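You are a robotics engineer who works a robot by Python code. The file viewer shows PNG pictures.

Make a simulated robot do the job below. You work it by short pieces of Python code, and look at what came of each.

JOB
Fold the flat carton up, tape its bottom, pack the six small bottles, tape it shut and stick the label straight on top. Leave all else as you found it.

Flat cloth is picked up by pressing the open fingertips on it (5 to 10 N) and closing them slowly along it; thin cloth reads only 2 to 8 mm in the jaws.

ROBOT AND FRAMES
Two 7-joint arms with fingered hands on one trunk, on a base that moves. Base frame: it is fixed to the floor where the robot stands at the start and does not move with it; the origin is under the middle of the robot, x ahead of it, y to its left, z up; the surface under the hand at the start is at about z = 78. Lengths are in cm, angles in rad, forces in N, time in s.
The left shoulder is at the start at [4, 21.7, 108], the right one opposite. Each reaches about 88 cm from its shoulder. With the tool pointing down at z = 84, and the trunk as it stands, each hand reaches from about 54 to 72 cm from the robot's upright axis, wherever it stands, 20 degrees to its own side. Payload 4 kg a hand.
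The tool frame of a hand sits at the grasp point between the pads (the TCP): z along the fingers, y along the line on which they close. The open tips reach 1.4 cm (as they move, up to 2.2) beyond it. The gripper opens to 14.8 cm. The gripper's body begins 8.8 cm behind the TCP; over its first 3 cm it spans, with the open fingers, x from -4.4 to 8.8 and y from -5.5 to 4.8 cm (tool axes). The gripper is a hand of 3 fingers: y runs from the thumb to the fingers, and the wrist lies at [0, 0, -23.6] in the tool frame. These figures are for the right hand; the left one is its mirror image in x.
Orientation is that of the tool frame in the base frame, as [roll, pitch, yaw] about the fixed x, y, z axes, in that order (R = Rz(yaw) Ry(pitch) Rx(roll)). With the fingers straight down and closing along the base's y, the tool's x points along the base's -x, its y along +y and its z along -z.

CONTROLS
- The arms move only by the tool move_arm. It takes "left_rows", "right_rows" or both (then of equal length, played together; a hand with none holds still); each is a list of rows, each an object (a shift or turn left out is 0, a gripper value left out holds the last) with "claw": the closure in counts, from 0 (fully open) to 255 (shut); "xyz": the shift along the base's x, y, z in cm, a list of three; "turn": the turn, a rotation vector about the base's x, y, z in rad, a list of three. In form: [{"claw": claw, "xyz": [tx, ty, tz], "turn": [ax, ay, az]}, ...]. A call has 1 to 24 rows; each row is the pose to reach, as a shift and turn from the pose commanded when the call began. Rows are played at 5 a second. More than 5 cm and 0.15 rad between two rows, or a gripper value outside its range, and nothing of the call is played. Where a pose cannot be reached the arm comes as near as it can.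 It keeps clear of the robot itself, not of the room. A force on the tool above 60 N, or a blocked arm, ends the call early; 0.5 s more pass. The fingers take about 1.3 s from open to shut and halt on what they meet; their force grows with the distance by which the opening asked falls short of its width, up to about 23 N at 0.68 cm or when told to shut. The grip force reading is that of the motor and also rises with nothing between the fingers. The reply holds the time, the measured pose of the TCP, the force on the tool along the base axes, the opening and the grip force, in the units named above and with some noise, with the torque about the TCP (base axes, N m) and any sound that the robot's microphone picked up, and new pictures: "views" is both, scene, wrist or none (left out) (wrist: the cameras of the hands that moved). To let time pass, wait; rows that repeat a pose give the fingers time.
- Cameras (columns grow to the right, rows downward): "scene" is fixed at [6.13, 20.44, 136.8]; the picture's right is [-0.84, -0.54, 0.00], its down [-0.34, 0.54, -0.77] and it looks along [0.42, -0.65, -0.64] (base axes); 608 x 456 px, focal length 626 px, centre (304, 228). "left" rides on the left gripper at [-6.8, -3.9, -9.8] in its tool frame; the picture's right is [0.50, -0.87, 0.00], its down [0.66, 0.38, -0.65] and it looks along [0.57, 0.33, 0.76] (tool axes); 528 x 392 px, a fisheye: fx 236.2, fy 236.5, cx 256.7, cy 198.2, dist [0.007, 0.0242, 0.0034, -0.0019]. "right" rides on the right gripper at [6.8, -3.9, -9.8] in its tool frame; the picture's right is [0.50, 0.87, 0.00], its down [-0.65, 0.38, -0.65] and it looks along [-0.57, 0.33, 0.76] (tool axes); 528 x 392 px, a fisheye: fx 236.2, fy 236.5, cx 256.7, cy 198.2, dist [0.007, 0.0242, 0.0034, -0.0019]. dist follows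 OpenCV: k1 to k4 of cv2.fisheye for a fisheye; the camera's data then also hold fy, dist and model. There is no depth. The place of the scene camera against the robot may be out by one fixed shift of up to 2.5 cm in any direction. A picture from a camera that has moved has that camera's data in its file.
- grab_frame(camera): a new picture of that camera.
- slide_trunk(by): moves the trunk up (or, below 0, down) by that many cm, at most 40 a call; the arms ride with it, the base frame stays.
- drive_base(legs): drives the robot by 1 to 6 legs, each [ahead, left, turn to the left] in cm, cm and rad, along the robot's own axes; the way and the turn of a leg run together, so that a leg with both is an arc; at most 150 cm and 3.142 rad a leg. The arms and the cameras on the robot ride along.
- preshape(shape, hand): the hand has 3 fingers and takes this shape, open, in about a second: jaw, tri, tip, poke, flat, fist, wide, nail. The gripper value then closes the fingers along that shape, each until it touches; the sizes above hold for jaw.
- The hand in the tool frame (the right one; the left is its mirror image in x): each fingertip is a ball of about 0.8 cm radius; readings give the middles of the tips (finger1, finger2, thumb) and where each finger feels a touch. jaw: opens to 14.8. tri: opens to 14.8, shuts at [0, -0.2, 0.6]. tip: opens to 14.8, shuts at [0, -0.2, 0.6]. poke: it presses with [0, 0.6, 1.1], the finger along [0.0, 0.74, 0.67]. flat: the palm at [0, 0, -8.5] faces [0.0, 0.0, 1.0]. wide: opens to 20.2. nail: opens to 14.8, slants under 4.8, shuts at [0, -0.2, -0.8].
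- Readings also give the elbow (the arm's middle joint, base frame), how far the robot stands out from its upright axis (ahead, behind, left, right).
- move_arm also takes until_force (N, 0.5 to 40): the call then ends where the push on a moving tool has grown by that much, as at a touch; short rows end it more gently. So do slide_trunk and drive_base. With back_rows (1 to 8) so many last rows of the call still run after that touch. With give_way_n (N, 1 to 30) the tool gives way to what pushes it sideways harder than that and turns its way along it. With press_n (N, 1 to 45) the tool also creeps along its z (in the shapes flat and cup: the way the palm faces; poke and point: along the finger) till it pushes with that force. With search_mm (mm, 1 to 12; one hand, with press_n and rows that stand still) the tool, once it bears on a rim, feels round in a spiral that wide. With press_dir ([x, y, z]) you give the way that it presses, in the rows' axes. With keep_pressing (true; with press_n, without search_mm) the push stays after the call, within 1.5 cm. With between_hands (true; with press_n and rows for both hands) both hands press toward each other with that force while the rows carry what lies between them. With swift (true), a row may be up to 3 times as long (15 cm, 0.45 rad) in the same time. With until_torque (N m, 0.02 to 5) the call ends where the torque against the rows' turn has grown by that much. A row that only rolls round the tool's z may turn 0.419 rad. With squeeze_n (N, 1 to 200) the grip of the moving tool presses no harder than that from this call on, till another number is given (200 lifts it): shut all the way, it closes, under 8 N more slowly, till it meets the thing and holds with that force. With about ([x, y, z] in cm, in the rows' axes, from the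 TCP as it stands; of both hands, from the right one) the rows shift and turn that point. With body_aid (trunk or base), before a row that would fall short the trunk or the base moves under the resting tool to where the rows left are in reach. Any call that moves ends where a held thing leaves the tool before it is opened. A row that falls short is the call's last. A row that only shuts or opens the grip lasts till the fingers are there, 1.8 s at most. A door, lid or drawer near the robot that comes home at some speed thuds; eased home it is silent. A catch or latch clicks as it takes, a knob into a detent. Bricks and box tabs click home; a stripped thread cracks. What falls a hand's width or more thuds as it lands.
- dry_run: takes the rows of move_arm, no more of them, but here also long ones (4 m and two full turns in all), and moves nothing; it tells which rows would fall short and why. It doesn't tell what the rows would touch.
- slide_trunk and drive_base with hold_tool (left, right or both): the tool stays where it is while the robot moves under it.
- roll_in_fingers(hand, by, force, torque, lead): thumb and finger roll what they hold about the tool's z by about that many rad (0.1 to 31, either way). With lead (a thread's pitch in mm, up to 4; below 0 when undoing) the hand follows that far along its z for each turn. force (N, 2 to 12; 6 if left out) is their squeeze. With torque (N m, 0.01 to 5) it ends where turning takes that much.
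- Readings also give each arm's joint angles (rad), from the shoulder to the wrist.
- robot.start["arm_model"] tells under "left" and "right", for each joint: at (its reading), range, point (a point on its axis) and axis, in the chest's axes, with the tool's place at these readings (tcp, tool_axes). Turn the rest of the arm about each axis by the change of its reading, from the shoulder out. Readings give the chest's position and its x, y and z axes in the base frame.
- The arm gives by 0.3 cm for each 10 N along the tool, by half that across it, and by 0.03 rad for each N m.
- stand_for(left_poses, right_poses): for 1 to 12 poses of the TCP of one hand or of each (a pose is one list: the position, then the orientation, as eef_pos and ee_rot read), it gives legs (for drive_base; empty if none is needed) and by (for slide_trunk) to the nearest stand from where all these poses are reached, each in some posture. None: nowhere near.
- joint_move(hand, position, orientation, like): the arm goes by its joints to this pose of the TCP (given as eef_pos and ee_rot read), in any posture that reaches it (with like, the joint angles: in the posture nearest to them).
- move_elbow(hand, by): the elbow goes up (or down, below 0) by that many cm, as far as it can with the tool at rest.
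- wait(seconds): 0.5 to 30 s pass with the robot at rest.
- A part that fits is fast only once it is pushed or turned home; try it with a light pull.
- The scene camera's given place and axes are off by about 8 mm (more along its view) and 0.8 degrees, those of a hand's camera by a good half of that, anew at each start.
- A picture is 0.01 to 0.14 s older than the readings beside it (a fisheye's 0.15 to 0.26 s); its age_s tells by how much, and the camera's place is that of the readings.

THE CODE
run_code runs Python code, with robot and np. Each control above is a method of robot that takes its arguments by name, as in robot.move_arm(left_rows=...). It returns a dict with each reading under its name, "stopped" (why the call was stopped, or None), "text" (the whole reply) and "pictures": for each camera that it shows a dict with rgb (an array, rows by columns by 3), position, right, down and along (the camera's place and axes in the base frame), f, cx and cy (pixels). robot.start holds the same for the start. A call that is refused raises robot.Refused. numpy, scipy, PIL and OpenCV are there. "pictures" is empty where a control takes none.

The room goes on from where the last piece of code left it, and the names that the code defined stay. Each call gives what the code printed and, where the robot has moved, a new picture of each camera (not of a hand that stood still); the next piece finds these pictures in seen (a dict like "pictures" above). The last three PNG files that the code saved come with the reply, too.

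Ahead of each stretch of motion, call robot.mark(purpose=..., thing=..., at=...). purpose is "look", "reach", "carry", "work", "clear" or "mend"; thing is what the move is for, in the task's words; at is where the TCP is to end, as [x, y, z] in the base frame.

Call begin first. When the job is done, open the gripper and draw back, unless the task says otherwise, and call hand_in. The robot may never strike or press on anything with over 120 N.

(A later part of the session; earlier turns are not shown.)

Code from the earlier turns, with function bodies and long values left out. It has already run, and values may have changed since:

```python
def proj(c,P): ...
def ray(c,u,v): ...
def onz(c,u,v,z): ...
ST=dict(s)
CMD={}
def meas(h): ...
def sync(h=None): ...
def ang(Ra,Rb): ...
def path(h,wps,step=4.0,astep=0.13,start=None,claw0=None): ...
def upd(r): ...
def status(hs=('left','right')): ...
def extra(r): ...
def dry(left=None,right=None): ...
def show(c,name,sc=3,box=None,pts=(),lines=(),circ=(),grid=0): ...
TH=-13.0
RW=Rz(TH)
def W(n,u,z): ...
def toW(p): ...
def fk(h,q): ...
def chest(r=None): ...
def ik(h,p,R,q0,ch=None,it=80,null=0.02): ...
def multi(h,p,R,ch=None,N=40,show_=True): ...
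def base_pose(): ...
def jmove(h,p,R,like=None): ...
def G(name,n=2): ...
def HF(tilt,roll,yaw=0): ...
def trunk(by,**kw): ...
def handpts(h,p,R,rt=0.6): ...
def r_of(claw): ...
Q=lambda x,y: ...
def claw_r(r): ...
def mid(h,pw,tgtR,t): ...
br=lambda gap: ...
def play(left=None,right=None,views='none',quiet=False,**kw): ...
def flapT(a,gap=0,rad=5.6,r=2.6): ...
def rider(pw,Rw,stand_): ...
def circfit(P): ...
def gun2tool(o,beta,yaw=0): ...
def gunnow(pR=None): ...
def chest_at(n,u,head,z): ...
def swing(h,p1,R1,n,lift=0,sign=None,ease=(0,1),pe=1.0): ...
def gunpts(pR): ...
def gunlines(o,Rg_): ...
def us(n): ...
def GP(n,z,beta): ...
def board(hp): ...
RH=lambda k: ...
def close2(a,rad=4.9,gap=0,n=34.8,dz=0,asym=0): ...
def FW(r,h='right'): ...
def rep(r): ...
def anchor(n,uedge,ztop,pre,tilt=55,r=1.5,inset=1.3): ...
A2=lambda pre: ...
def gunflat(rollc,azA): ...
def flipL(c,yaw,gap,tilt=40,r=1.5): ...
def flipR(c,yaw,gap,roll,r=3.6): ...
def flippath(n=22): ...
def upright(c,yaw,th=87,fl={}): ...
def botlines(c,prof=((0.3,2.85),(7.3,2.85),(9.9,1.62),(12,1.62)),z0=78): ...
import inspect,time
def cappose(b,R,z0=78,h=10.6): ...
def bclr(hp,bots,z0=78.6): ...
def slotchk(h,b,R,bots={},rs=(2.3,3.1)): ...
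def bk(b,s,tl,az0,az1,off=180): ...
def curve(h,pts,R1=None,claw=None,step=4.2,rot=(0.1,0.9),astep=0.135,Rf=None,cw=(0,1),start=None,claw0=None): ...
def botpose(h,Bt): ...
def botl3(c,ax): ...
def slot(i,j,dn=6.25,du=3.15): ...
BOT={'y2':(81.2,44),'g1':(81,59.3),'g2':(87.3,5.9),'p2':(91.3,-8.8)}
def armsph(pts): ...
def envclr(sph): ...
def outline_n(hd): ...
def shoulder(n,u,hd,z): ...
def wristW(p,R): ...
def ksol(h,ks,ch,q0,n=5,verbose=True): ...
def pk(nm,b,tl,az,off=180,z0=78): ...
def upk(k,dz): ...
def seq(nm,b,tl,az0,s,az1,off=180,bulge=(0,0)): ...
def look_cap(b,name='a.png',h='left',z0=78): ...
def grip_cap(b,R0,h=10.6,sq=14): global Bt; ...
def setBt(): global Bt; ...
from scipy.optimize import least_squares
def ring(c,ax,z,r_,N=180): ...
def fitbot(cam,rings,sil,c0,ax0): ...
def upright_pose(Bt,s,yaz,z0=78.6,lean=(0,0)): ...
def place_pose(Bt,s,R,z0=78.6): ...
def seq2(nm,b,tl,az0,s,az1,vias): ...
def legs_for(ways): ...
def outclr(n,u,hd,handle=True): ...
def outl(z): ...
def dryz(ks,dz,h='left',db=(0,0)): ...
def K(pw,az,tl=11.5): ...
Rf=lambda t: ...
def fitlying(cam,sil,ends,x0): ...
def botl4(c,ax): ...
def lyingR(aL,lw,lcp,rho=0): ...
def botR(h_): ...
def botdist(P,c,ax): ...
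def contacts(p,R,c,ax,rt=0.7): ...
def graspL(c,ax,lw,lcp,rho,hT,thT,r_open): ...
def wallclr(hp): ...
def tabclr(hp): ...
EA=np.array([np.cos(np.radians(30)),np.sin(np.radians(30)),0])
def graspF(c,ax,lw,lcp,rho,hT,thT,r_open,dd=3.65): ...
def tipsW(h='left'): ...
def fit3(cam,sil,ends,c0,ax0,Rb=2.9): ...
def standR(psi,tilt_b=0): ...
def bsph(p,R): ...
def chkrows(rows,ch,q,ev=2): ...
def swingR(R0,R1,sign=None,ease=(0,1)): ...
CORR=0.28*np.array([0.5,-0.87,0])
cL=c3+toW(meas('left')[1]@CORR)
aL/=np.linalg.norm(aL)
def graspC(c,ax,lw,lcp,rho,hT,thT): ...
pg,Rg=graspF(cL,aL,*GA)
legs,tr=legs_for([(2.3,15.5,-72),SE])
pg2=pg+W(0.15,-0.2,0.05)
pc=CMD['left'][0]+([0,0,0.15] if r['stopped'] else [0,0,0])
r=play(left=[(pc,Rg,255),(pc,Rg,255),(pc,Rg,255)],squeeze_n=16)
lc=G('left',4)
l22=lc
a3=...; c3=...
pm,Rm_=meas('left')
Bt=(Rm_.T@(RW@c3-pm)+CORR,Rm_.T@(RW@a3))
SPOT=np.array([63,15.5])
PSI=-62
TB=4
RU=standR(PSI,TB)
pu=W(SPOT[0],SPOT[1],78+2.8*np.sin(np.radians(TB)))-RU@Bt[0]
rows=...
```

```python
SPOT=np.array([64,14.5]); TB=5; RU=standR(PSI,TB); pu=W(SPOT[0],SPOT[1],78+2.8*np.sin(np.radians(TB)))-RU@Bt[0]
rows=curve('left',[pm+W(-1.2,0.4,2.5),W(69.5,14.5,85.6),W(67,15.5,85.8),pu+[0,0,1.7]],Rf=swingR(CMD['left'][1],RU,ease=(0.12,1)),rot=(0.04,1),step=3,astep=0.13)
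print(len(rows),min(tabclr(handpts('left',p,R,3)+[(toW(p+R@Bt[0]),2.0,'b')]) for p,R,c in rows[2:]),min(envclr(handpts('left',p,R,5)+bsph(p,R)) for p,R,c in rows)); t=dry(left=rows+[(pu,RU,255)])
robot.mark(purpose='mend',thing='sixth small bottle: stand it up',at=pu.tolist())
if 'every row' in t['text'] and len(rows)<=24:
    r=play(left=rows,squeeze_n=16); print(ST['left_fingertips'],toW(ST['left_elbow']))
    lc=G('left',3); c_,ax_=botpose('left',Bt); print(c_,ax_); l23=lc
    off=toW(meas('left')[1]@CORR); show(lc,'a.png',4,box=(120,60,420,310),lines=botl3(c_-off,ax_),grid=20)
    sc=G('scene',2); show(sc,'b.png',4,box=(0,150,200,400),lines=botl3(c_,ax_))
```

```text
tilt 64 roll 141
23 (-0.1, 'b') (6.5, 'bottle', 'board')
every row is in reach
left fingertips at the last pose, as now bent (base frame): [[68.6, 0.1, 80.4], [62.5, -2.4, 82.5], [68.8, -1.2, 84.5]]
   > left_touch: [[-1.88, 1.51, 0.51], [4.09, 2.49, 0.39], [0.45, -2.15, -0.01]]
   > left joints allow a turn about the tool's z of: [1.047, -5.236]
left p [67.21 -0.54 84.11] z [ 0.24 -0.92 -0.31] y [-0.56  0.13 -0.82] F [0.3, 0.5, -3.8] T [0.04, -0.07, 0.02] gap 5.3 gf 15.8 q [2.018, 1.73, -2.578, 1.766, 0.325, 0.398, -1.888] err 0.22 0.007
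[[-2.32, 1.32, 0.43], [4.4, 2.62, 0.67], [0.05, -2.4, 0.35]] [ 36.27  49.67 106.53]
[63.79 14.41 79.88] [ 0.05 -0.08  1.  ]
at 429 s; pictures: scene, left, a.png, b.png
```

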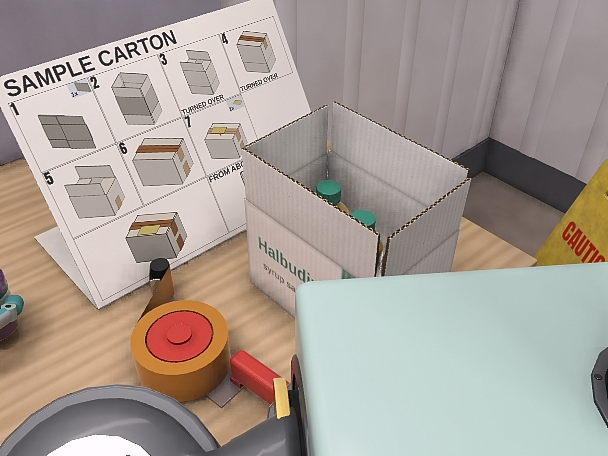

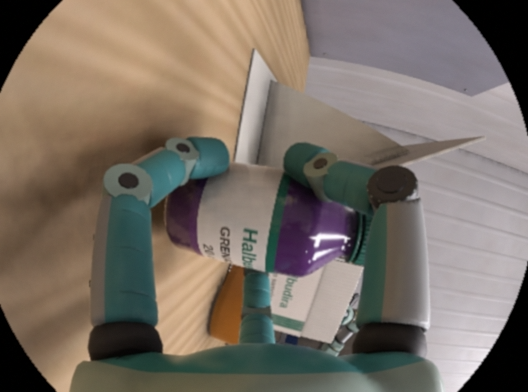

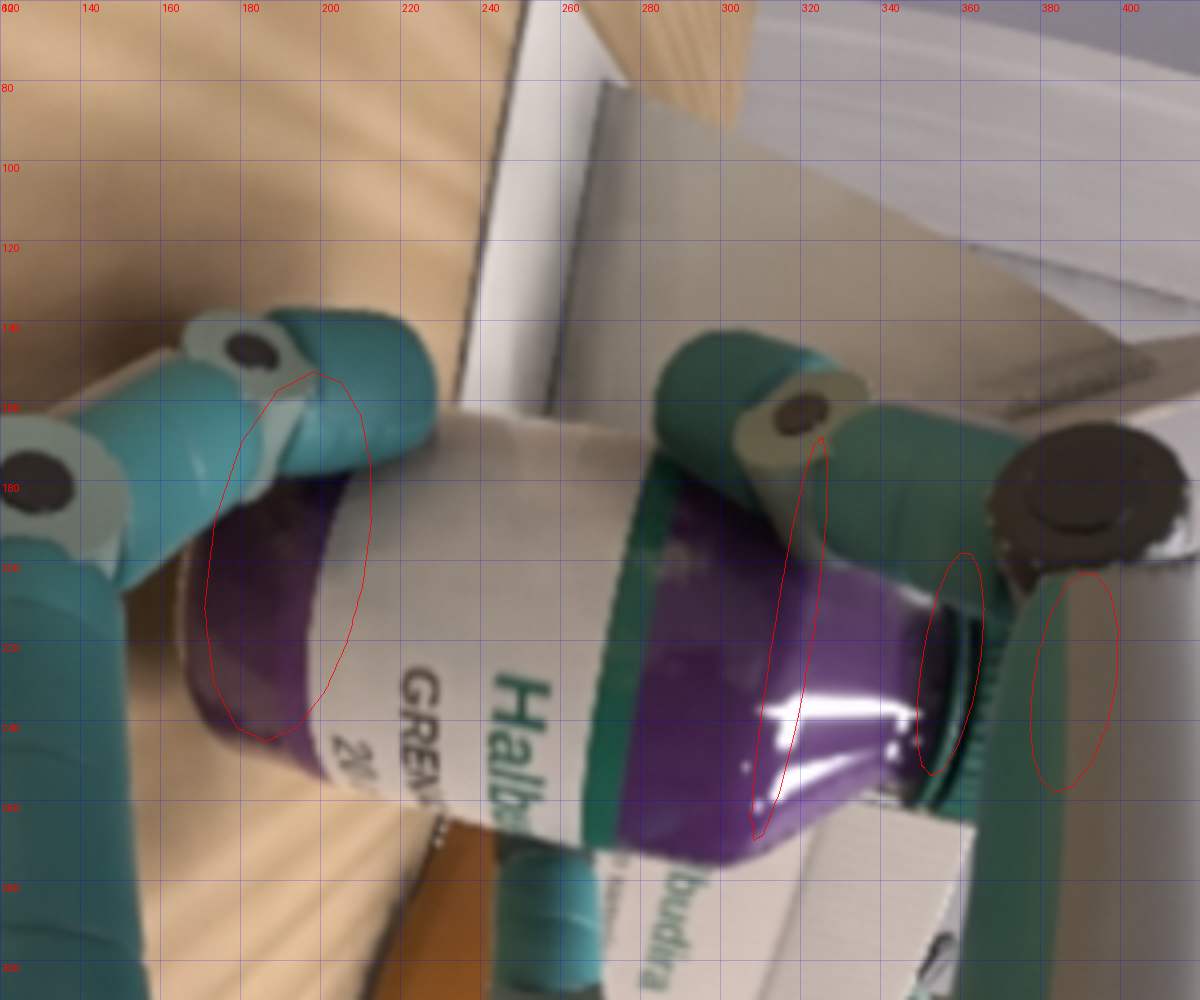

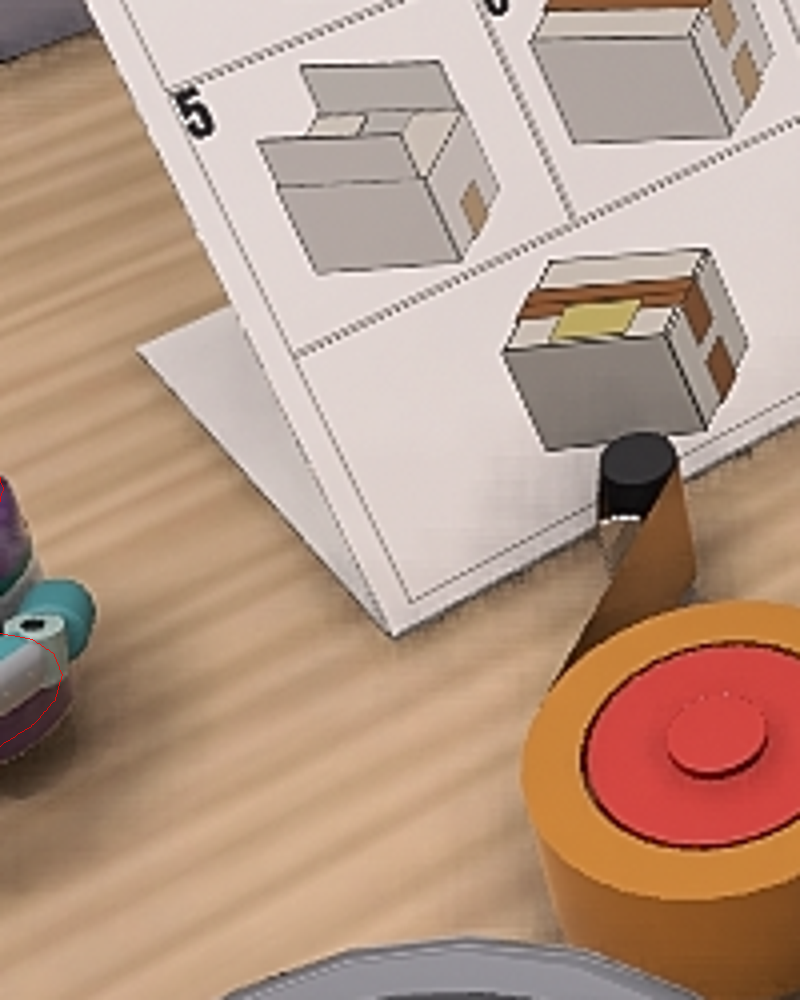

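```python
def fit3v(cam,sil,ends,c0,ax0):
    def mk(x): ax=np.array([x[3],x[4],1.]); return x[:3],ax/np.linalg.norm(ax)
    def res(x):
        c,ax=mk(x); o=[]
        for p,rr in sil:
            d=ray(cam,*p); nrm=np.cross(d,ax); nrm/=np.linalg.norm(nrm); o.append((abs((c-cam['position'])@nrm)-rr)*16)
        for z,r_,p in ends: o.append(np.linalg.norm(proj(cam,ring(c,ax,z,r_,1440))-p,axis=1).min())
        return np.array(o)
    o=least_squares(res,np.r_[c0,ax0[:2]],jac='3-point',x_scale=[1,1,1,.1,.1]); print(o.fun.round(1)); return mk(o.x)
c3,a3=fit3v(l23,[((235,163),2.9),((278,169),2.9),((208,257.5),2.9),((235,265),2.9),((270,273),2.9),((297,276.5),2.85),((358,266),1.6)],[(0.1,2.75,(163.7,212)),(0.1,2.75,(168,234)),(9.85,1.57,(345,261))],c_,ax_)
print(c3,a3,np.degrees(np.arccos(a3[2])))
pm,Rm_=meas('left'); Bt=(Rm_.T@(RW@c3-pm)+CORR,Rm_.T@(RW@a3))
TB=3; RU=standR(PSI,TB); pu=W(SPOT[0],SPOT[1],78+2.8*np.sin(np.radians(TB)))-RU@Bt[0]; print(toW(pu),np.degrees(ang(RU,Rm_)),tabclr(handpts('left',pu,RU,2.6)))
dry(left=path('left',[(pu+[0,0,0.6],RU),(pu-[0,0,0.6],RU)],step=0.5))
```

```text
[-0.  -0.4  0.1  0.3 -0.1 -1.2  0.7  0.6  0.4  0.2]
[63.23 14.02 79.26] [0.05 0.01 1.  ] 3.1767062388568945
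[66.2  14.87 82.82] 3.6536091126885424 (1.3, 'fb0')
every row is in reach
left fingertips at the last pose, as now bent (base frame): [[69.0, 0.2, 80.0], [62.8, -2.2, 81.7], [69.1, -1.2, 84.1]]
at 429 s; pictures: scene
```

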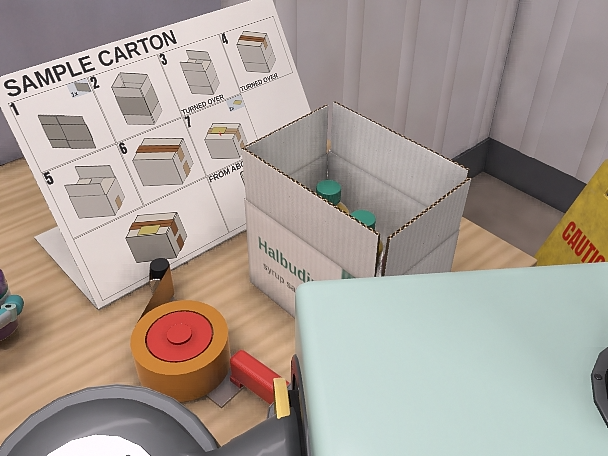

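```python
pc,Rc=CMD['left']
r=play(left=path('left',[(pc-[0,0,2.2],Rc)],step=0.4),until_force=2.5); c_,ax_=botpose('left',Bt); print(c_,ax_)
lc=G('left',3); off=toW(meas('left')[1]@CORR); show(lc,'a.png',3,box=(90,60,420,310),lines=botl3(c_-off,ax_),grid=20)
```

```text
> left_touch: [[-1.8, 1.47, 0.39], [4.02, 2.4, 0.42], [0.51, -2.19, -0.02]]
   > left joints allow a turn about the tool's z of: [0.698, -5.236]
   > stopped in row 6 (left hand): the force on the tool changed by as much as was asked; the commanded pose now lies on the row's line, as far along as the tool got
STOPPED stopped in row 6 (left hand): the force on the tool changed by as much as was asked; the commanded pose now lies on the row's line, as far along as the tool got 
left p [67.27 -0.48 82.55] z [ 0.24 -0.92 -0.31] y [-0.56  0.13 -0.82] F [-0.4, 0.7, -2.8] T [0.02, -0.08, -0.01] gap 5.32 gf 16.4 q [1.864, 1.655, -2.543, 1.735, 0.611, 0.489, -2.192] err 0.00 0.000
[63.31 14.01 77.97] [0.06 0.01 1.  ]
at 431 s; pictures: scene, left, a.png
```

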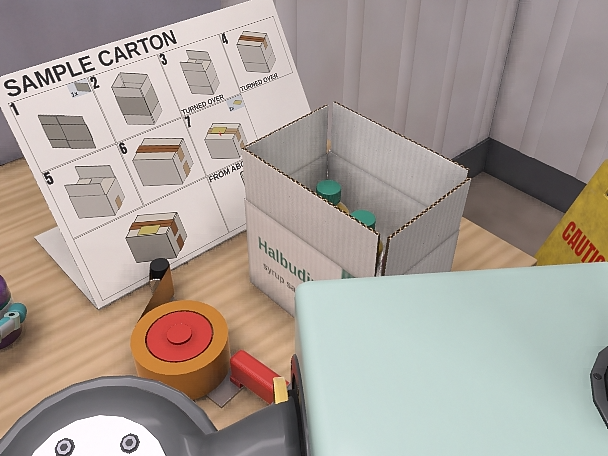

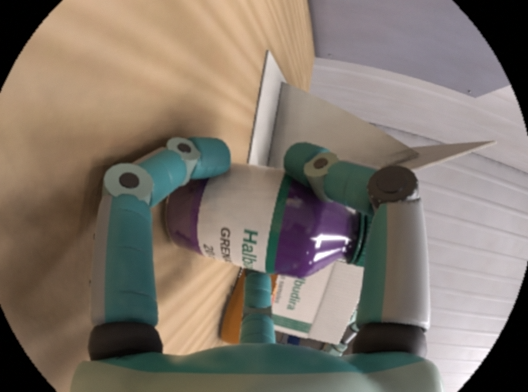

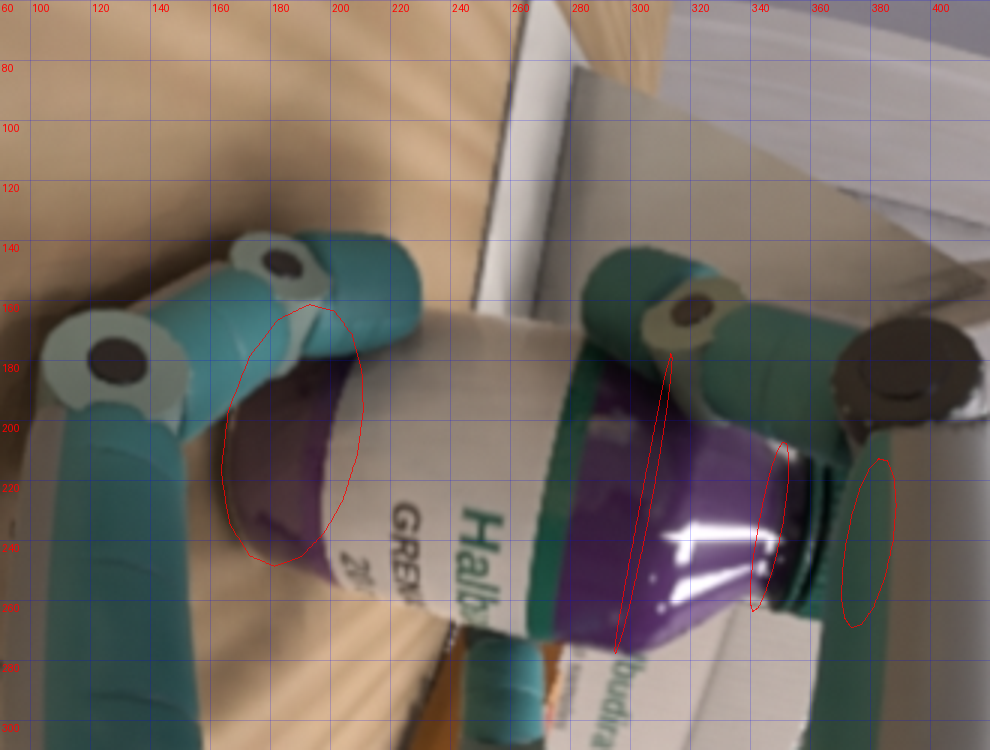

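```python
pc,Rc=CMD['left']; fa_dir=Rc@EA; fa_dir[2]=0
robot.mark(purpose='mend',thing='sixth small bottle: let go and take it by the cap',at=W(63.3,14,89.3).tolist())
r=play(left=[(pc-[0,0,0.08],Rc,255),(pc+fa_dir*0.2,Rc,claw_r(3.2)),(pc+fa_dir*0.4+[0,0,0.7],Rc,claw_r(4.3)),(pc+fa_dir*0.45+[0,0,1.7],Rc,claw_r(5.5))],squeeze_n=4); print(ST['left_fingertips'],tipsW())
time.sleep(1); lc=G('left',3); l24=lc; off=toW(meas('left')[1]@CORR); show(lc,'a.png',3,box=(90,60,420,310),lines=botl3(np.array([63.4,14,78])-off,np.array([0,0,1.])),grid=20)
```

```text
> left joints allow a turn about the tool's z of: [1.047, -5.236]
left p [66.81 -0.5  84.34] z [ 0.24 -0.92 -0.31] y [-0.56  0.13 -0.82] F [-0.5, -0.7, -0.1] T [0.0, 0.03, -0.01] gap 9.76 gf 0.0 q [1.796, 1.693, -2.414, 1.785, 0.527, 0.421, -2.077] err 0.13 0.000
[[-4.79, 2.81, 0.58], [5.97, 3.38, 0.67], [0.02, -5.1, 0.57]] [array([67.16, 16.65, 79.55]), array([59.44, 10.78, 84.24]), array([68.37, 14.02, 88.35])]
at 433 s; pictures: scene, left, a.png
```

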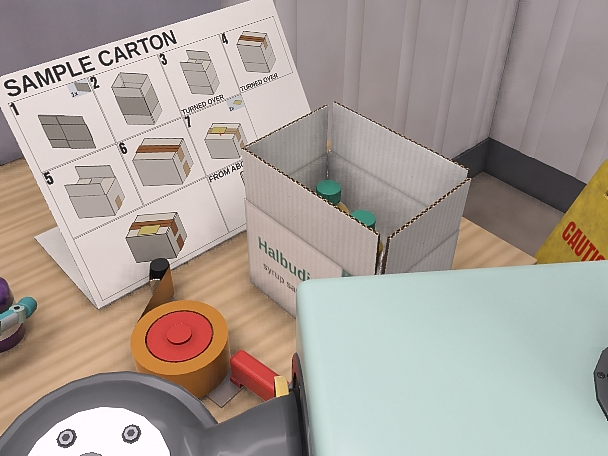

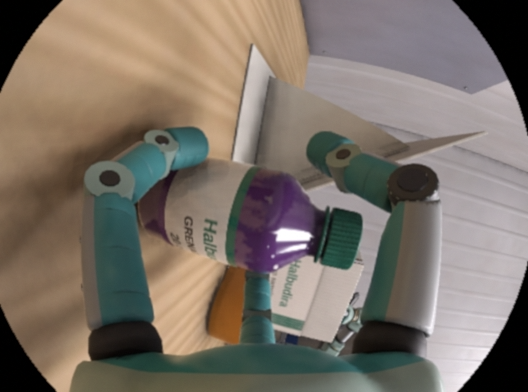

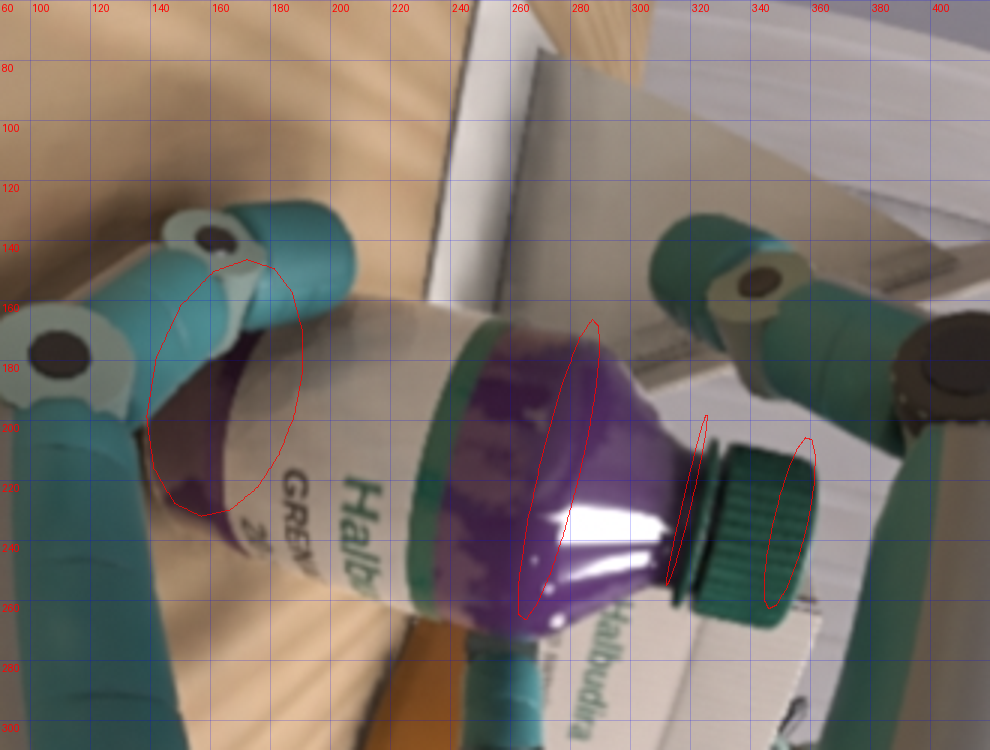

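```python
c3,a3=fit3v(l24,[((205,158.5),2.9),((250,165.5),2.9),((182,250),2.9),((228,265),2.9),((262,272),2.85),((345,209.5),1.6),((335,267),1.6)],[(11.75,1.55,(362,225)),(11.75,1.55,(354,262))],np.array([63.3,14,78]),np.array([0,0,1.]))
print(c3,a3); b=(c3+a3*6+off)[:2]; print(b); BOT['p2']=tuple(b)
R0=HF(12,90,-90); p0,_=cappose(b,R0,78,10.8)
pc,Rc=CMD['left']; zb=-Rc[:,2]
rows=curve('left',[pc+zb*2.5+[0,0,2.0],pc+zb*3.5+[0,0,6],p0+W(0.3,1.2,5.5)],Rf=swingR(Rc,R0),rot=(0.05,1),claw=claw_r(4.2),cw=(0.6,1),step=2.5,astep=0.13)
up_=np.array([0,0,1.]); cb=np.array([b[0],b[1],78])
print(len(rows),[min(round(float(botdist(c,cb,up_)-r-0.1),1) for c,r,nm in handpts('left',p,R,r_of(cl))) for p,R,cl in rows])
q=np.array(ST['left_joint angles'])
for i,(p,R,cl) in enumerate(rows):
    q,ep,er,pts=ik('left',p,R,q,None,100,null=0.005); print(i,q,round(ep,1),toW(pts[3]).round(0),envclr(handpts('left',p,R,r_of(cl)))[0])
t=dry(left=rows+path('left',[(p0,R0)],start=rows[-1][:2]))
```

```text
[-0.3  0.5  0.1  0.4 -0.9 -0.1  0.3  0.4  0.4]
[62.83 14.01 77.9 ] [ 0.01 -0.02  1.  ]
[62.9 13.8]
tilt 61 roll 54
12 [-0.7, -0.7, -0.4, 0.2, 0.9, 1.8, 2.7, 3.0, 3.2, 3.4, 3.7, 4.1]
0 [ 1.67  1.71 -2.25  1.81  0.36  0.37 -1.91] 0.0 [ 37.  50. 108.] 8.2
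1 [ 1.37  1.73 -1.91  1.84 -0.01  0.31 -1.56] 0.0 [ 36.  50. 110.] 9.2
2 [ 1.06  1.74 -1.56  1.86 -0.38  0.32 -1.23] 0.0 [ 36.  50. 112.] 10.2
3 [ 0.8   1.77 -1.27  1.88 -0.71  0.37 -0.96] 0.0 [ 37.  50. 114.] 9.9
4 [ 0.63  1.79 -1.05  1.88 -0.96  0.48 -0.8 ] 0.0 [ 37.  49. 116.] 9.6
5 [ 0.54  1.8  -0.88  1.88 -1.15  0.62 -0.73] 0.0 [ 37.  49. 117.] 9.3
6 [ 0.47  1.79 -0.72  1.86 -1.31  0.8  -0.73] 0.0 [ 38.  48. 117.] 9.0
7 [ 0.4   1.75 -0.55  1.84 -1.46  1.02 -0.77] 0.0 [ 39.  48. 116.] 8.9
8 [ 0.28  1.67 -0.28  1.81 -1.66  1.31 -0.84] 0.0 [ 40.  47. 114.] 8.7
9 [ 0.53  1.42 -0.23  1.78 -2.09  1.87 -1.05] 0.0 [ 43.  44. 107.] 8.4
10 [ 0.83  1.35 -0.45  1.74 -2.27  2.12 -1.22] 0.0 [ 45.  42. 106.] 8.1
11 [ 1.05  1.29 -0.65  1.69 -2.4   2.3  -1.39] 0.0 [ 47.  39. 107.] 7.9
every row is in reach
left fingertips at the last pose, as now bent (base frame): [[69.7, 0.8, 88.3], [59.3, 3.9, 88.1], [63.2, -5.7, 89.9]]
at 433 s; pictures: scene
```

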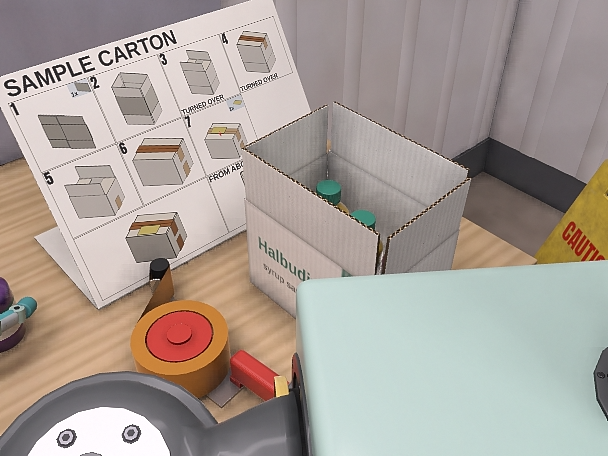

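```python
sh=fa_dir*0.9
rows=[(pc+sh+[0,0,0.5],Rc,claw_r(5.9))]+curve('left',[pc+sh+zb*2.5+[0,0,2.5],pc+sh*0.6+zb*3.5+[0,0,6.3],p0+W(0.3,1.2,5.5)],Rf=swingR(Rc,R0),rot=(0.05,1),claw=claw_r(4.2),cw=(0.6,1),step=2.5,astep=0.13,start=(pc+sh+[0,0,0.5],Rc),claw0=claw_r(5.9))
print(len(rows),[min(round(float(botdist(c,cb,up_)-r-0.1),1) for c,r,nm in handpts('left',p,R,r_of(cl))) for p,R,cl in rows],[tabclr(handpts('left',p,R,r_of(cl)))[0] for p,R,cl in rows[:3]])
t=dry(left=rows+path('left',[(p0,R0)],start=rows[-1][:2]))
if 'every row' in t['text']:
    r=play(left=rows,squeeze_n=12); print(ST['left_fingertips'],toW(ST['left_elbow']))
    lc=look_cap(BOT['p2']); l25=lc
```

```text
tilt 61 roll 54
13 [0.6, 0.6, 0.7, 0.8, 1.2, 1.7, 2.4, 3.2, 3.5, 3.5, 3.7, 3.8, 4.1] [0.7, 1.5, 2.6]
every row is in reach
left fingertips at the last pose, as now bent (base frame): [[69.7, 0.8, 88.3], [59.3, 3.9, 88.1], [63.2, -5.7, 89.9]]
   > left joints allow a turn about the tool's z of: [1.745, -4.712]
left p [64.87  0.49 95.02] z [-0.05 -0.21 -0.98] y [ 0.22  0.95 -0.21] F [0.2, 0.1, 0.3] T [0.0, 0.0, -0.01] gap 6.49 gf 0.1 q [-0.375, 2.079, 0.105, 1.7, -1.307, 1.257, -1.145] err 0.18 0.006
[[-3.43, 1.99, 0.56], [3.38, 2.01, 0.49], [0.0, -3.98, 0.66]] [ 43.15  38.52 126.51]
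[263.25 139.18]
at 436 s; pictures: scene, left, a.png
```

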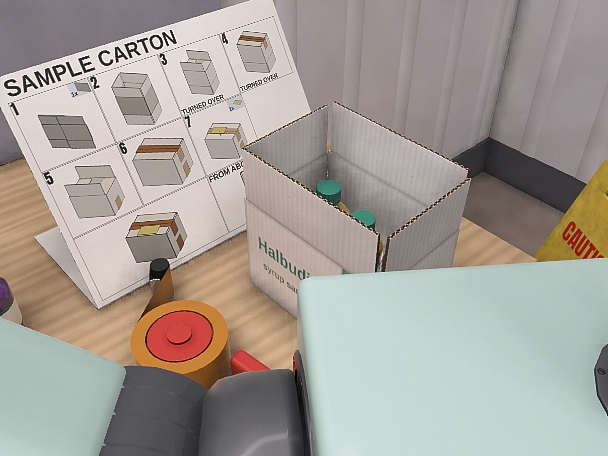

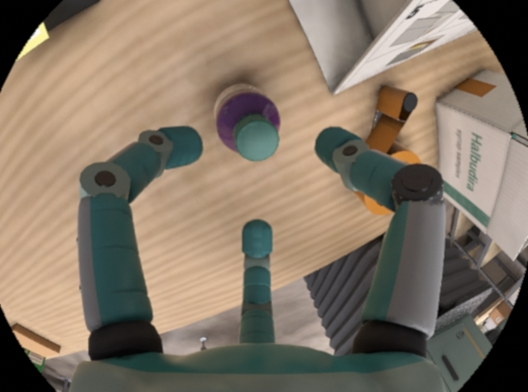

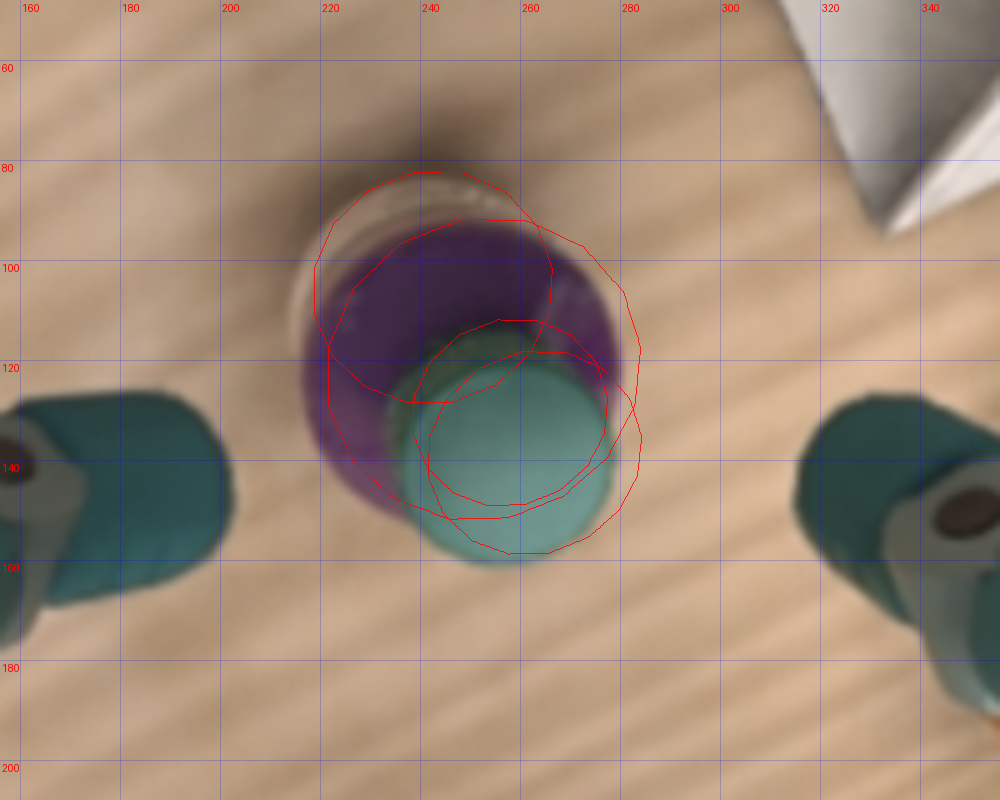

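```python
b=onz(lc,257.3,140.8,89.75)[:2]; Rm_=meas('left')[1]; b=b+toW(Rm_@np.array([-0.1,-0.33,0]))[:2]; print(b); BOT['p2']=tuple(b)
p0,_=cappose(b,R0,78,10.85)
def K2(pw,az,tl=12): return (W(*pw),HF(tl,az+180,az))
car=[(p0,R0),K2((61,13,97),-100),K2((53,4,108),-135),K2((43,-10,113),-175),K2((33.3,-18.5,111.6),-225),K2((32.6,-18.2,89.9),-225)]
for dz in (0,6,10): dryz(car,dz)
multi('left',*meas('left'),N=25)
```

```text
[63.16 13.9 ]
0 left hand would fall short: row 6, 7 (row 6: joint 2 at its end (1 is at the shoulder); short by 11.6 cm and 0.82 rad; another posture of the arm reaches the last pose; with body_aid the robot looks for a place from which the rows are in reach)
6 left hand would fall short: row 6, 7 (row 6: joint 2 at its end (1 is at the shoulder); short by 10.3 cm and 0.681 rad; another posture of the arm reaches the last pose; with body_aid the robot looks for a place from which the rows are in reach)
10 left hand would fall short: row 6, 7 (row 6: joint 1, 2 at its end (1 is at the shoulder); short by 9.5 cm and 0.628 rad; another posture of the arm reaches the last pose; with body_aid the robot looks for a place from which the rows are in reach)
   [ 1.53  1.37 -1.27  1.69 -2.11  2.02 -1.24] margin 0.75 elbowW [ 46.  41. 111.]
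   [ 1.05  1.29 -0.64  1.69 -2.4   2.31 -1.39] margin 0.46 elbowW [ 47.  39. 107.]
   [ 1.97 -0.01  1.81  1.69 -1.27 -1.78  1.19] margin 0.39 elbowW [ 44.   0. 124.]
   [ 1.63 -0.02  1.39  1.69 -0.56 -2.48  1.56] margin 0.38 elbowW [ 46.  -1. 113.]
   [-0.82  1.81  0.89  1.69 -1.81  1.72 -1.14] margin 0.34 elbowW [ 45.  41. 116.]
   [-0.39  2.23 -0.06  1.69 -1.04  1.08 -1.24] margin 0.33 elbowW [ 43.  35. 130.]
   [-0.4   2.1   0.1   1.69  2.55 -1.24  2.68] margin 0.31 elbowW [ 43.  38. 127.]
   [ 0.86  1.16 -0.29  1.69  2.61 -2.7  -2.55] margin 0.16 elbowW [ 47.  37. 102.]
at 436 s; pictures: scene
```

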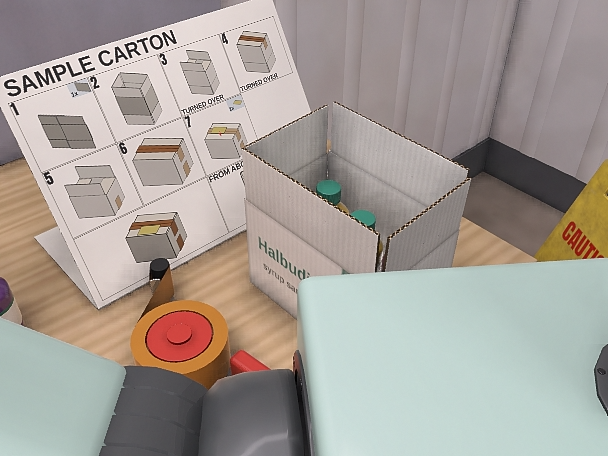

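```python
cb=np.array([b[0],b[1],78])
def jsim(h,q0,q1,ch,r_=4.2,n=12,ob=True):
    cp,cR=ch
    for t in np.linspace(0,1,n+1):
        q=np.array(q0)*(1-t)+np.array(q1)*t; tp_,tR,pts,axs=fk(h,q); p=cR@tp_+cp; R=cR@tR; hp=handpts(h,p,R,r_)
        print('%.2f'%t,toW(p).round(1),toW(R[:,2]).round(2),'bottle',min(round(float(botdist(c,cb,up_)-r),1) for c,r,nm in hp),envclr(hp)[0],'elb',toW(cR@pts[3]+cp).round(0))
cp,cR=chest(); ch2=(cp+[0,0,6.5],cR)
for tz in (95.5,99):
    pt=p0+W(0.2,1.0,tz-p0[2]); q1,ep,er,pts=ik('left',pt,R0,[1.5,1.37,-1.5,1.69,-2.11,1.9,-1.24],ch2,200); print(q1,ep)
    jsim('left',ST['left_joint angles'],q1,ch2)
```

```text
[ 1.5   1.39 -1.43  1.7  -2.01  1.77 -1.14] 0.00018057968389927542
0.00 [ 62.9  15.4 101.6] [ 0.   -0.22 -0.98] bottle 10.4 10.3 elb [ 43.  39. 133.]
0.08 [ 63.2  19.2 101.9] [ 0.03 -0.22 -0.98] bottle 11.6 13.1 elb [ 41.  41. 132.]
0.17 [ 63.1  22.3 101.5] [ 0.04 -0.23 -0.97] bottle 11.5 15.6 elb [ 40.  44. 130.]
0.25 [ 62.8  24.5 100.6] [ 0.04 -0.24 -0.97] bottle 11.4 17.6 elb [ 39.  46. 128.]
0.33 [62.3 25.8 99.3] [ 0.04 -0.26 -0.97] bottle 10.9 18.7 elb [ 38.  47. 126.]
0.42 [61.9 26.2 97.8] [ 0.02 -0.27 -0.96] bottle 10.0 19.0 elb [ 38.  48. 124.]
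0.50 [61.6 25.8 96.3] [ 0.   -0.29 -0.96] bottle 8.6 18.5 elb [ 38.  48. 122.]
0.58 [61.4 24.7 95.1] [-0.02 -0.3  -0.95] bottle 7.0 17.3 elb [ 39.  48. 120.]
0.67 [61.4 23.1 94.1] [-0.03 -0.3  -0.95] bottle 5.3 15.6 elb [ 40.  47. 118.]
0.75 [61.6 21.1 93.7] [-0.04 -0.29 -0.96] bottle 3.9 13.7 elb [ 41.  46. 117.]
0.83 [62.  19.  93.7] [-0.04 -0.28 -0.96] bottle 3.6 11.6 elb [ 43.  45. 116.]
0.92 [62.6 16.9 94.3] [-0.03 -0.25 -0.97] bottle 4.1 9.6 elb [ 44.  43. 116.]
1.00 [63.4 15.  95.5] [ 0.   -0.21 -0.98] bottle 4.7 7.9 elb [ 45.  41. 117.]
[ 1.58  1.38 -1.42  1.69 -2.04  1.89 -1.19] 0.0002875891307249634
0.00 [ 62.9  15.4 101.6] [ 0.   -0.22 -0.98] bottle 10.4 10.3 elb [ 43.  39. 133.]
0.08 [ 63.2  19.3 102.1] [ 0.03 -0.22 -0.98] bottle 11.8 13.2 elb [ 41.  41. 132.]
0.17 [ 63.   22.3 102. ] [ 0.04 -0.23 -0.97] bottle 12.0 15.8 elb [ 40.  44. 130.]
0.25 [ 62.7  24.5 101.2] [ 0.04 -0.24 -0.97] bottle 12.0 17.8 elb [ 39.  46. 128.]
0.33 [ 62.2  25.8 100.1] [ 0.03 -0.26 -0.96] bottle 11.7 18.9 elb [ 38.  47. 126.]
0.42 [61.7 26.2 98.9] [ 0.02 -0.28 -0.96] bottle 10.8 19.2 elb [ 38.  48. 124.]
0.50 [61.4 25.7 97.6] [-0.   -0.3  -0.95] bottle 9.6 18.6 elb [ 38.  48. 121.]
0.58 [61.3 24.5 96.6] [-0.02 -0.31 -0.95] bottle 8.2 17.4 elb [ 39.  48. 119.]
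0.67 [61.4 22.9 96. ] [-0.04 -0.31 -0.95] bottle 6.8 15.8 elb [ 40.  47. 118.]
0.75 [61.6 20.9 95.9] [-0.05 -0.3  -0.95] bottle 6.0 13.9 elb [ 41.  46. 117.]
0.83 [62.  18.8 96.3] [-0.05 -0.28 -0.96] bottle 6.2 11.9 elb [ 43.  44. 116.]
0.92 [62.6 16.8 97.4] [-0.03 -0.25 -0.97] bottle 6.7 10.2 elb [ 44.  43. 117.]
1.00 [63.4 15.  99. ] [ 0.   -0.21 -0.98] bottle 7.9 8.9 elb [ 46.  41. 118.]
at 436 s; pictures: none, as the robot has not moved
```

```python
r=trunk(6.5)
pt=p0+W(0.2,1.0,96.0-p0[2])
r=jmove('left',pt,R0,like=[1.6,1.39,-1.55,1.7,-1.98,1.75,-1.14]); print(toW(ST['left_elbow']),ST['left_fingertips'])
lc=look_cap(BOT['p2']); l26=lc
dryz(car,0)
```

```text
chest [0.69, 4.56, 116.82] None
left p [65.04  0.36 95.99] z [-0.05 -0.2  -0.98] y [ 0.22  0.95 -0.2 ] F [0.4, -0.6, -1.3] T [0.01, -0.01, 0.0] gap 6.8 gf 0.1 q [1.279, 1.388, -1.152, 1.714, -2.08, 1.857, -1.171] err 0.08 0.004
[ 45.05  41.32 115.03] [[-3.58, 2.12, 0.58], [3.57, 2.11, 0.59], [-0.01, -4.23, 0.61]]
[258.65 135.01]
0 every row is in reach
at 442 s; pictures: scene, right, left, a.png
```

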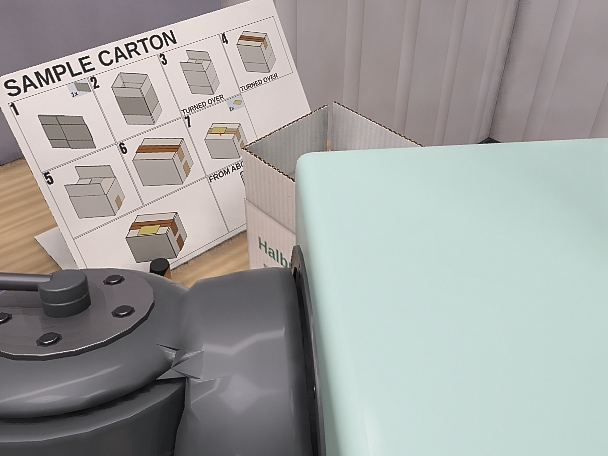

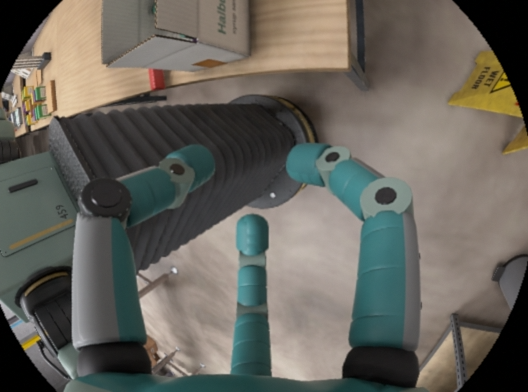

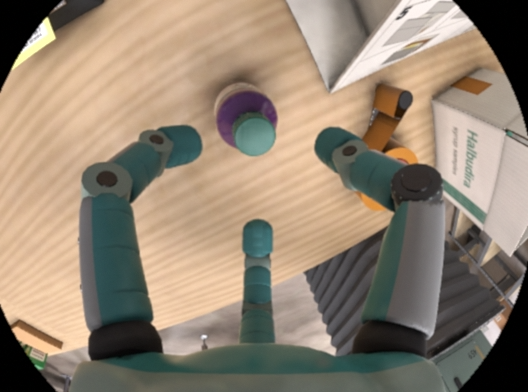

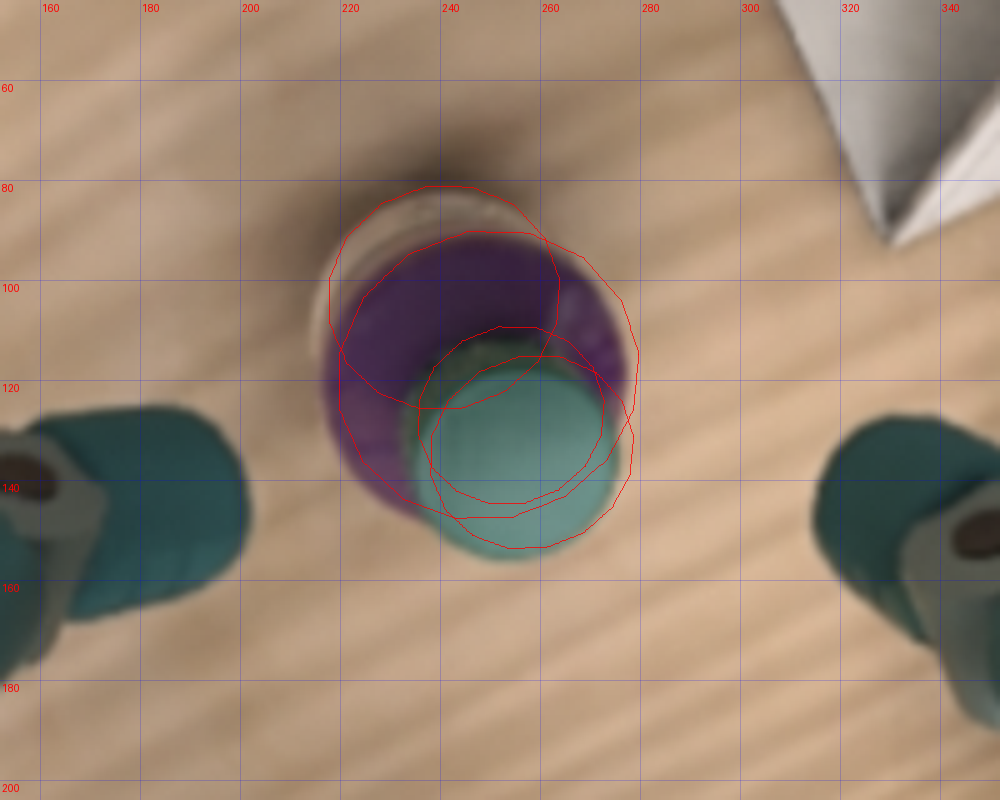

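```python
robot.mark(purpose='reach',thing='sixth small bottle (purple)',at=p0.tolist())
r=play(left=path('left',[(p0+W(0,0,2.5),R0,claw_r(3.7)),(p0,R0,claw_r(3.2),2)],step=2.5)); print(toW(meas('left')[0]-p0),ST['left_fingertips'])
lc=G('left',4); l27=lc
pm,Rm_=meas('left')
show(lc,'a.png',7,box=(190,100,340,260),grid=10,circ=[(toW(pm+Rm_@np.array([r_*np.cos(a),r_*np.sin(a),0.6])),0.85) for r_ in (3.2,) for a in np.radians([30,150,270])],lines=botlines(b,((10.25,1.57),(11.75,1.57))))
```

```text
> left joints allow a turn about the tool's z of: [1.92, -4.538]
left p [64.67 -0.44 89.35] z [-0.05 -0.2  -0.98] y [ 0.22  0.95 -0.2 ] F [-0.2, -0.7, -0.2] T [-0.01, -0.04, 0.0] gap 4.51 gf 0.0 q [1.124, 1.363, -1.173, 1.714, -2.04, 1.632, -1.07] err 0.14 0.004
[-0.05  0.1  -0.09] [[-2.51, 1.47, 0.47], [2.41, 1.38, 0.45], [-0.06, -2.97, 0.48]]
at 444 s; pictures: scene, left, a.png
```

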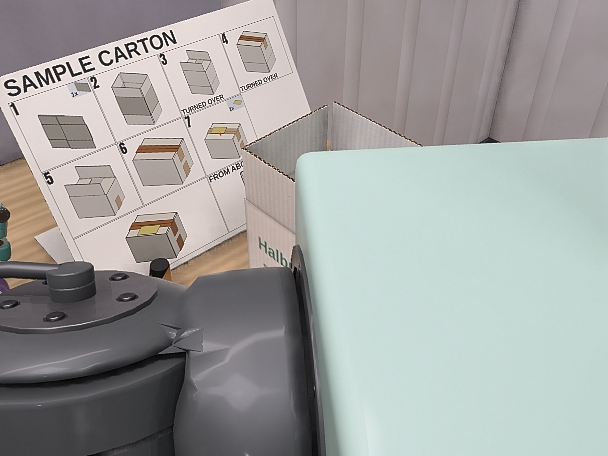

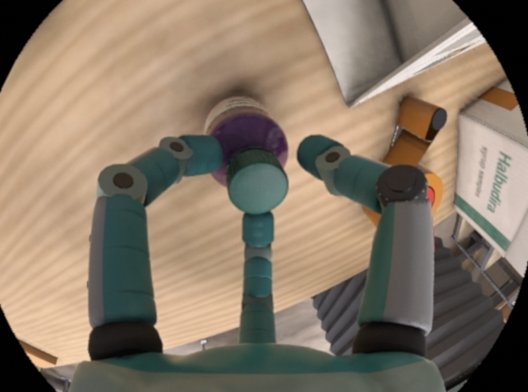

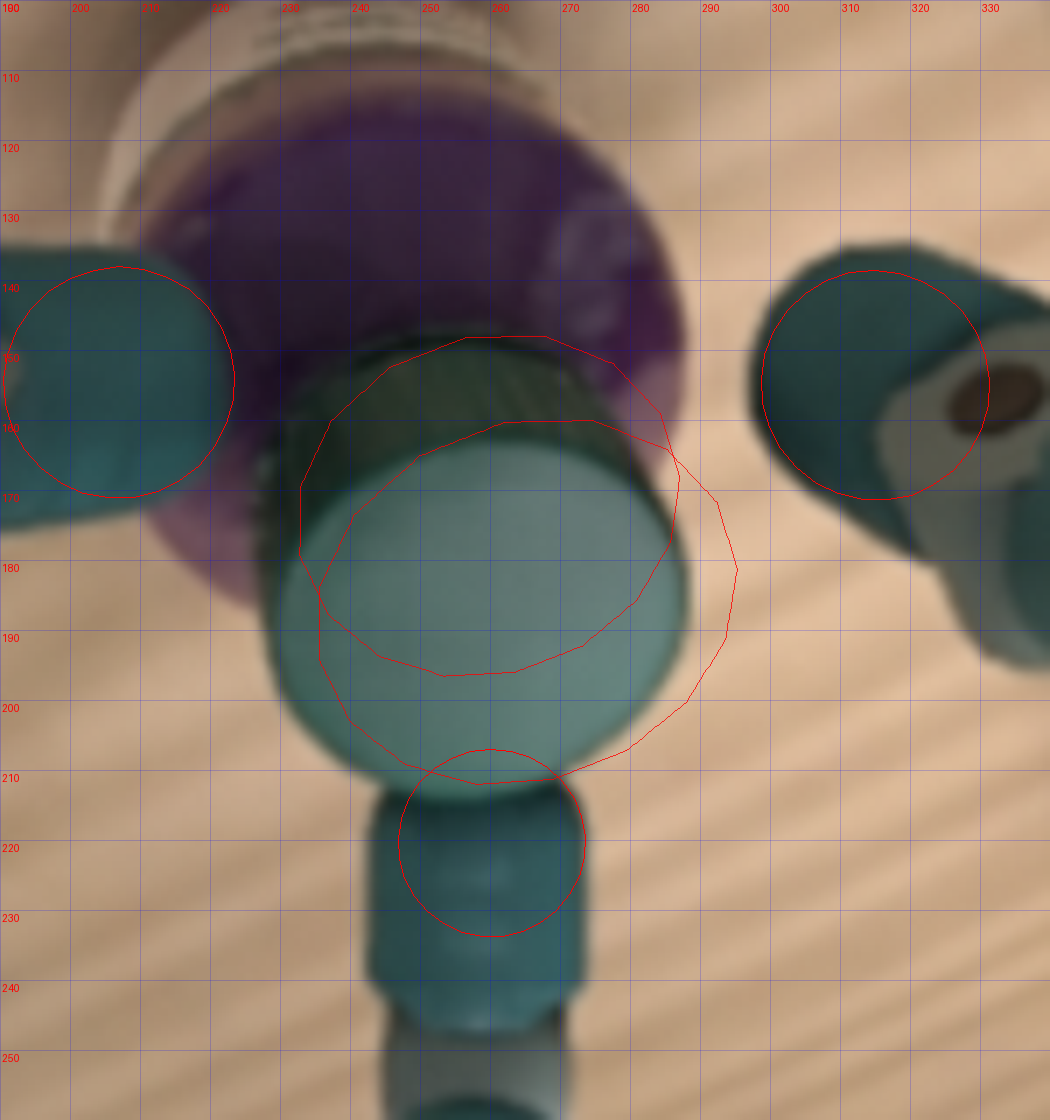

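```python
p0c=p0+R0@(-0.08*np.array([0.5,-0.87,0]))
r=play(left=[(p0c,R0,255),(p0c,R0,255),(p0c,R0,255)],squeeze_n=12); print(ST['left_fingertips'])
lc=G('left',3); show(lc,'a.png',5,box=(180,80,350,260),grid=10)
```

```text
> left_mean force: [0.08, -0.33, 0.34]
   > left_touch: [[-1.44, 0.9, 0.64], [1.38, 0.71, 0.62], [-0.07, -1.61, 0.49]]
   > right_mean force: [-0.19, 0.2, 0.13]
   > left joints allow a turn about the tool's z of: [1.92, -4.538]
left p [64.78 -0.58 89.32] z [-0.05 -0.2  -0.98] y [ 0.22  0.95 -0.2 ] F [0.4, 0.1, -0.2] T [-0.01, 0.0, 0.03] gap 2.73 gf 8.4 q [1.122, 1.365, -1.175, 1.71, -2.04, 1.63, -1.073] err 0.14 0.004
[[-1.88, 1.0, 0.63], [1.81, 1.04, 0.56], [-0.03, -2.12, 0.58]]
at 445 s; pictures: scene, left, a.png
```

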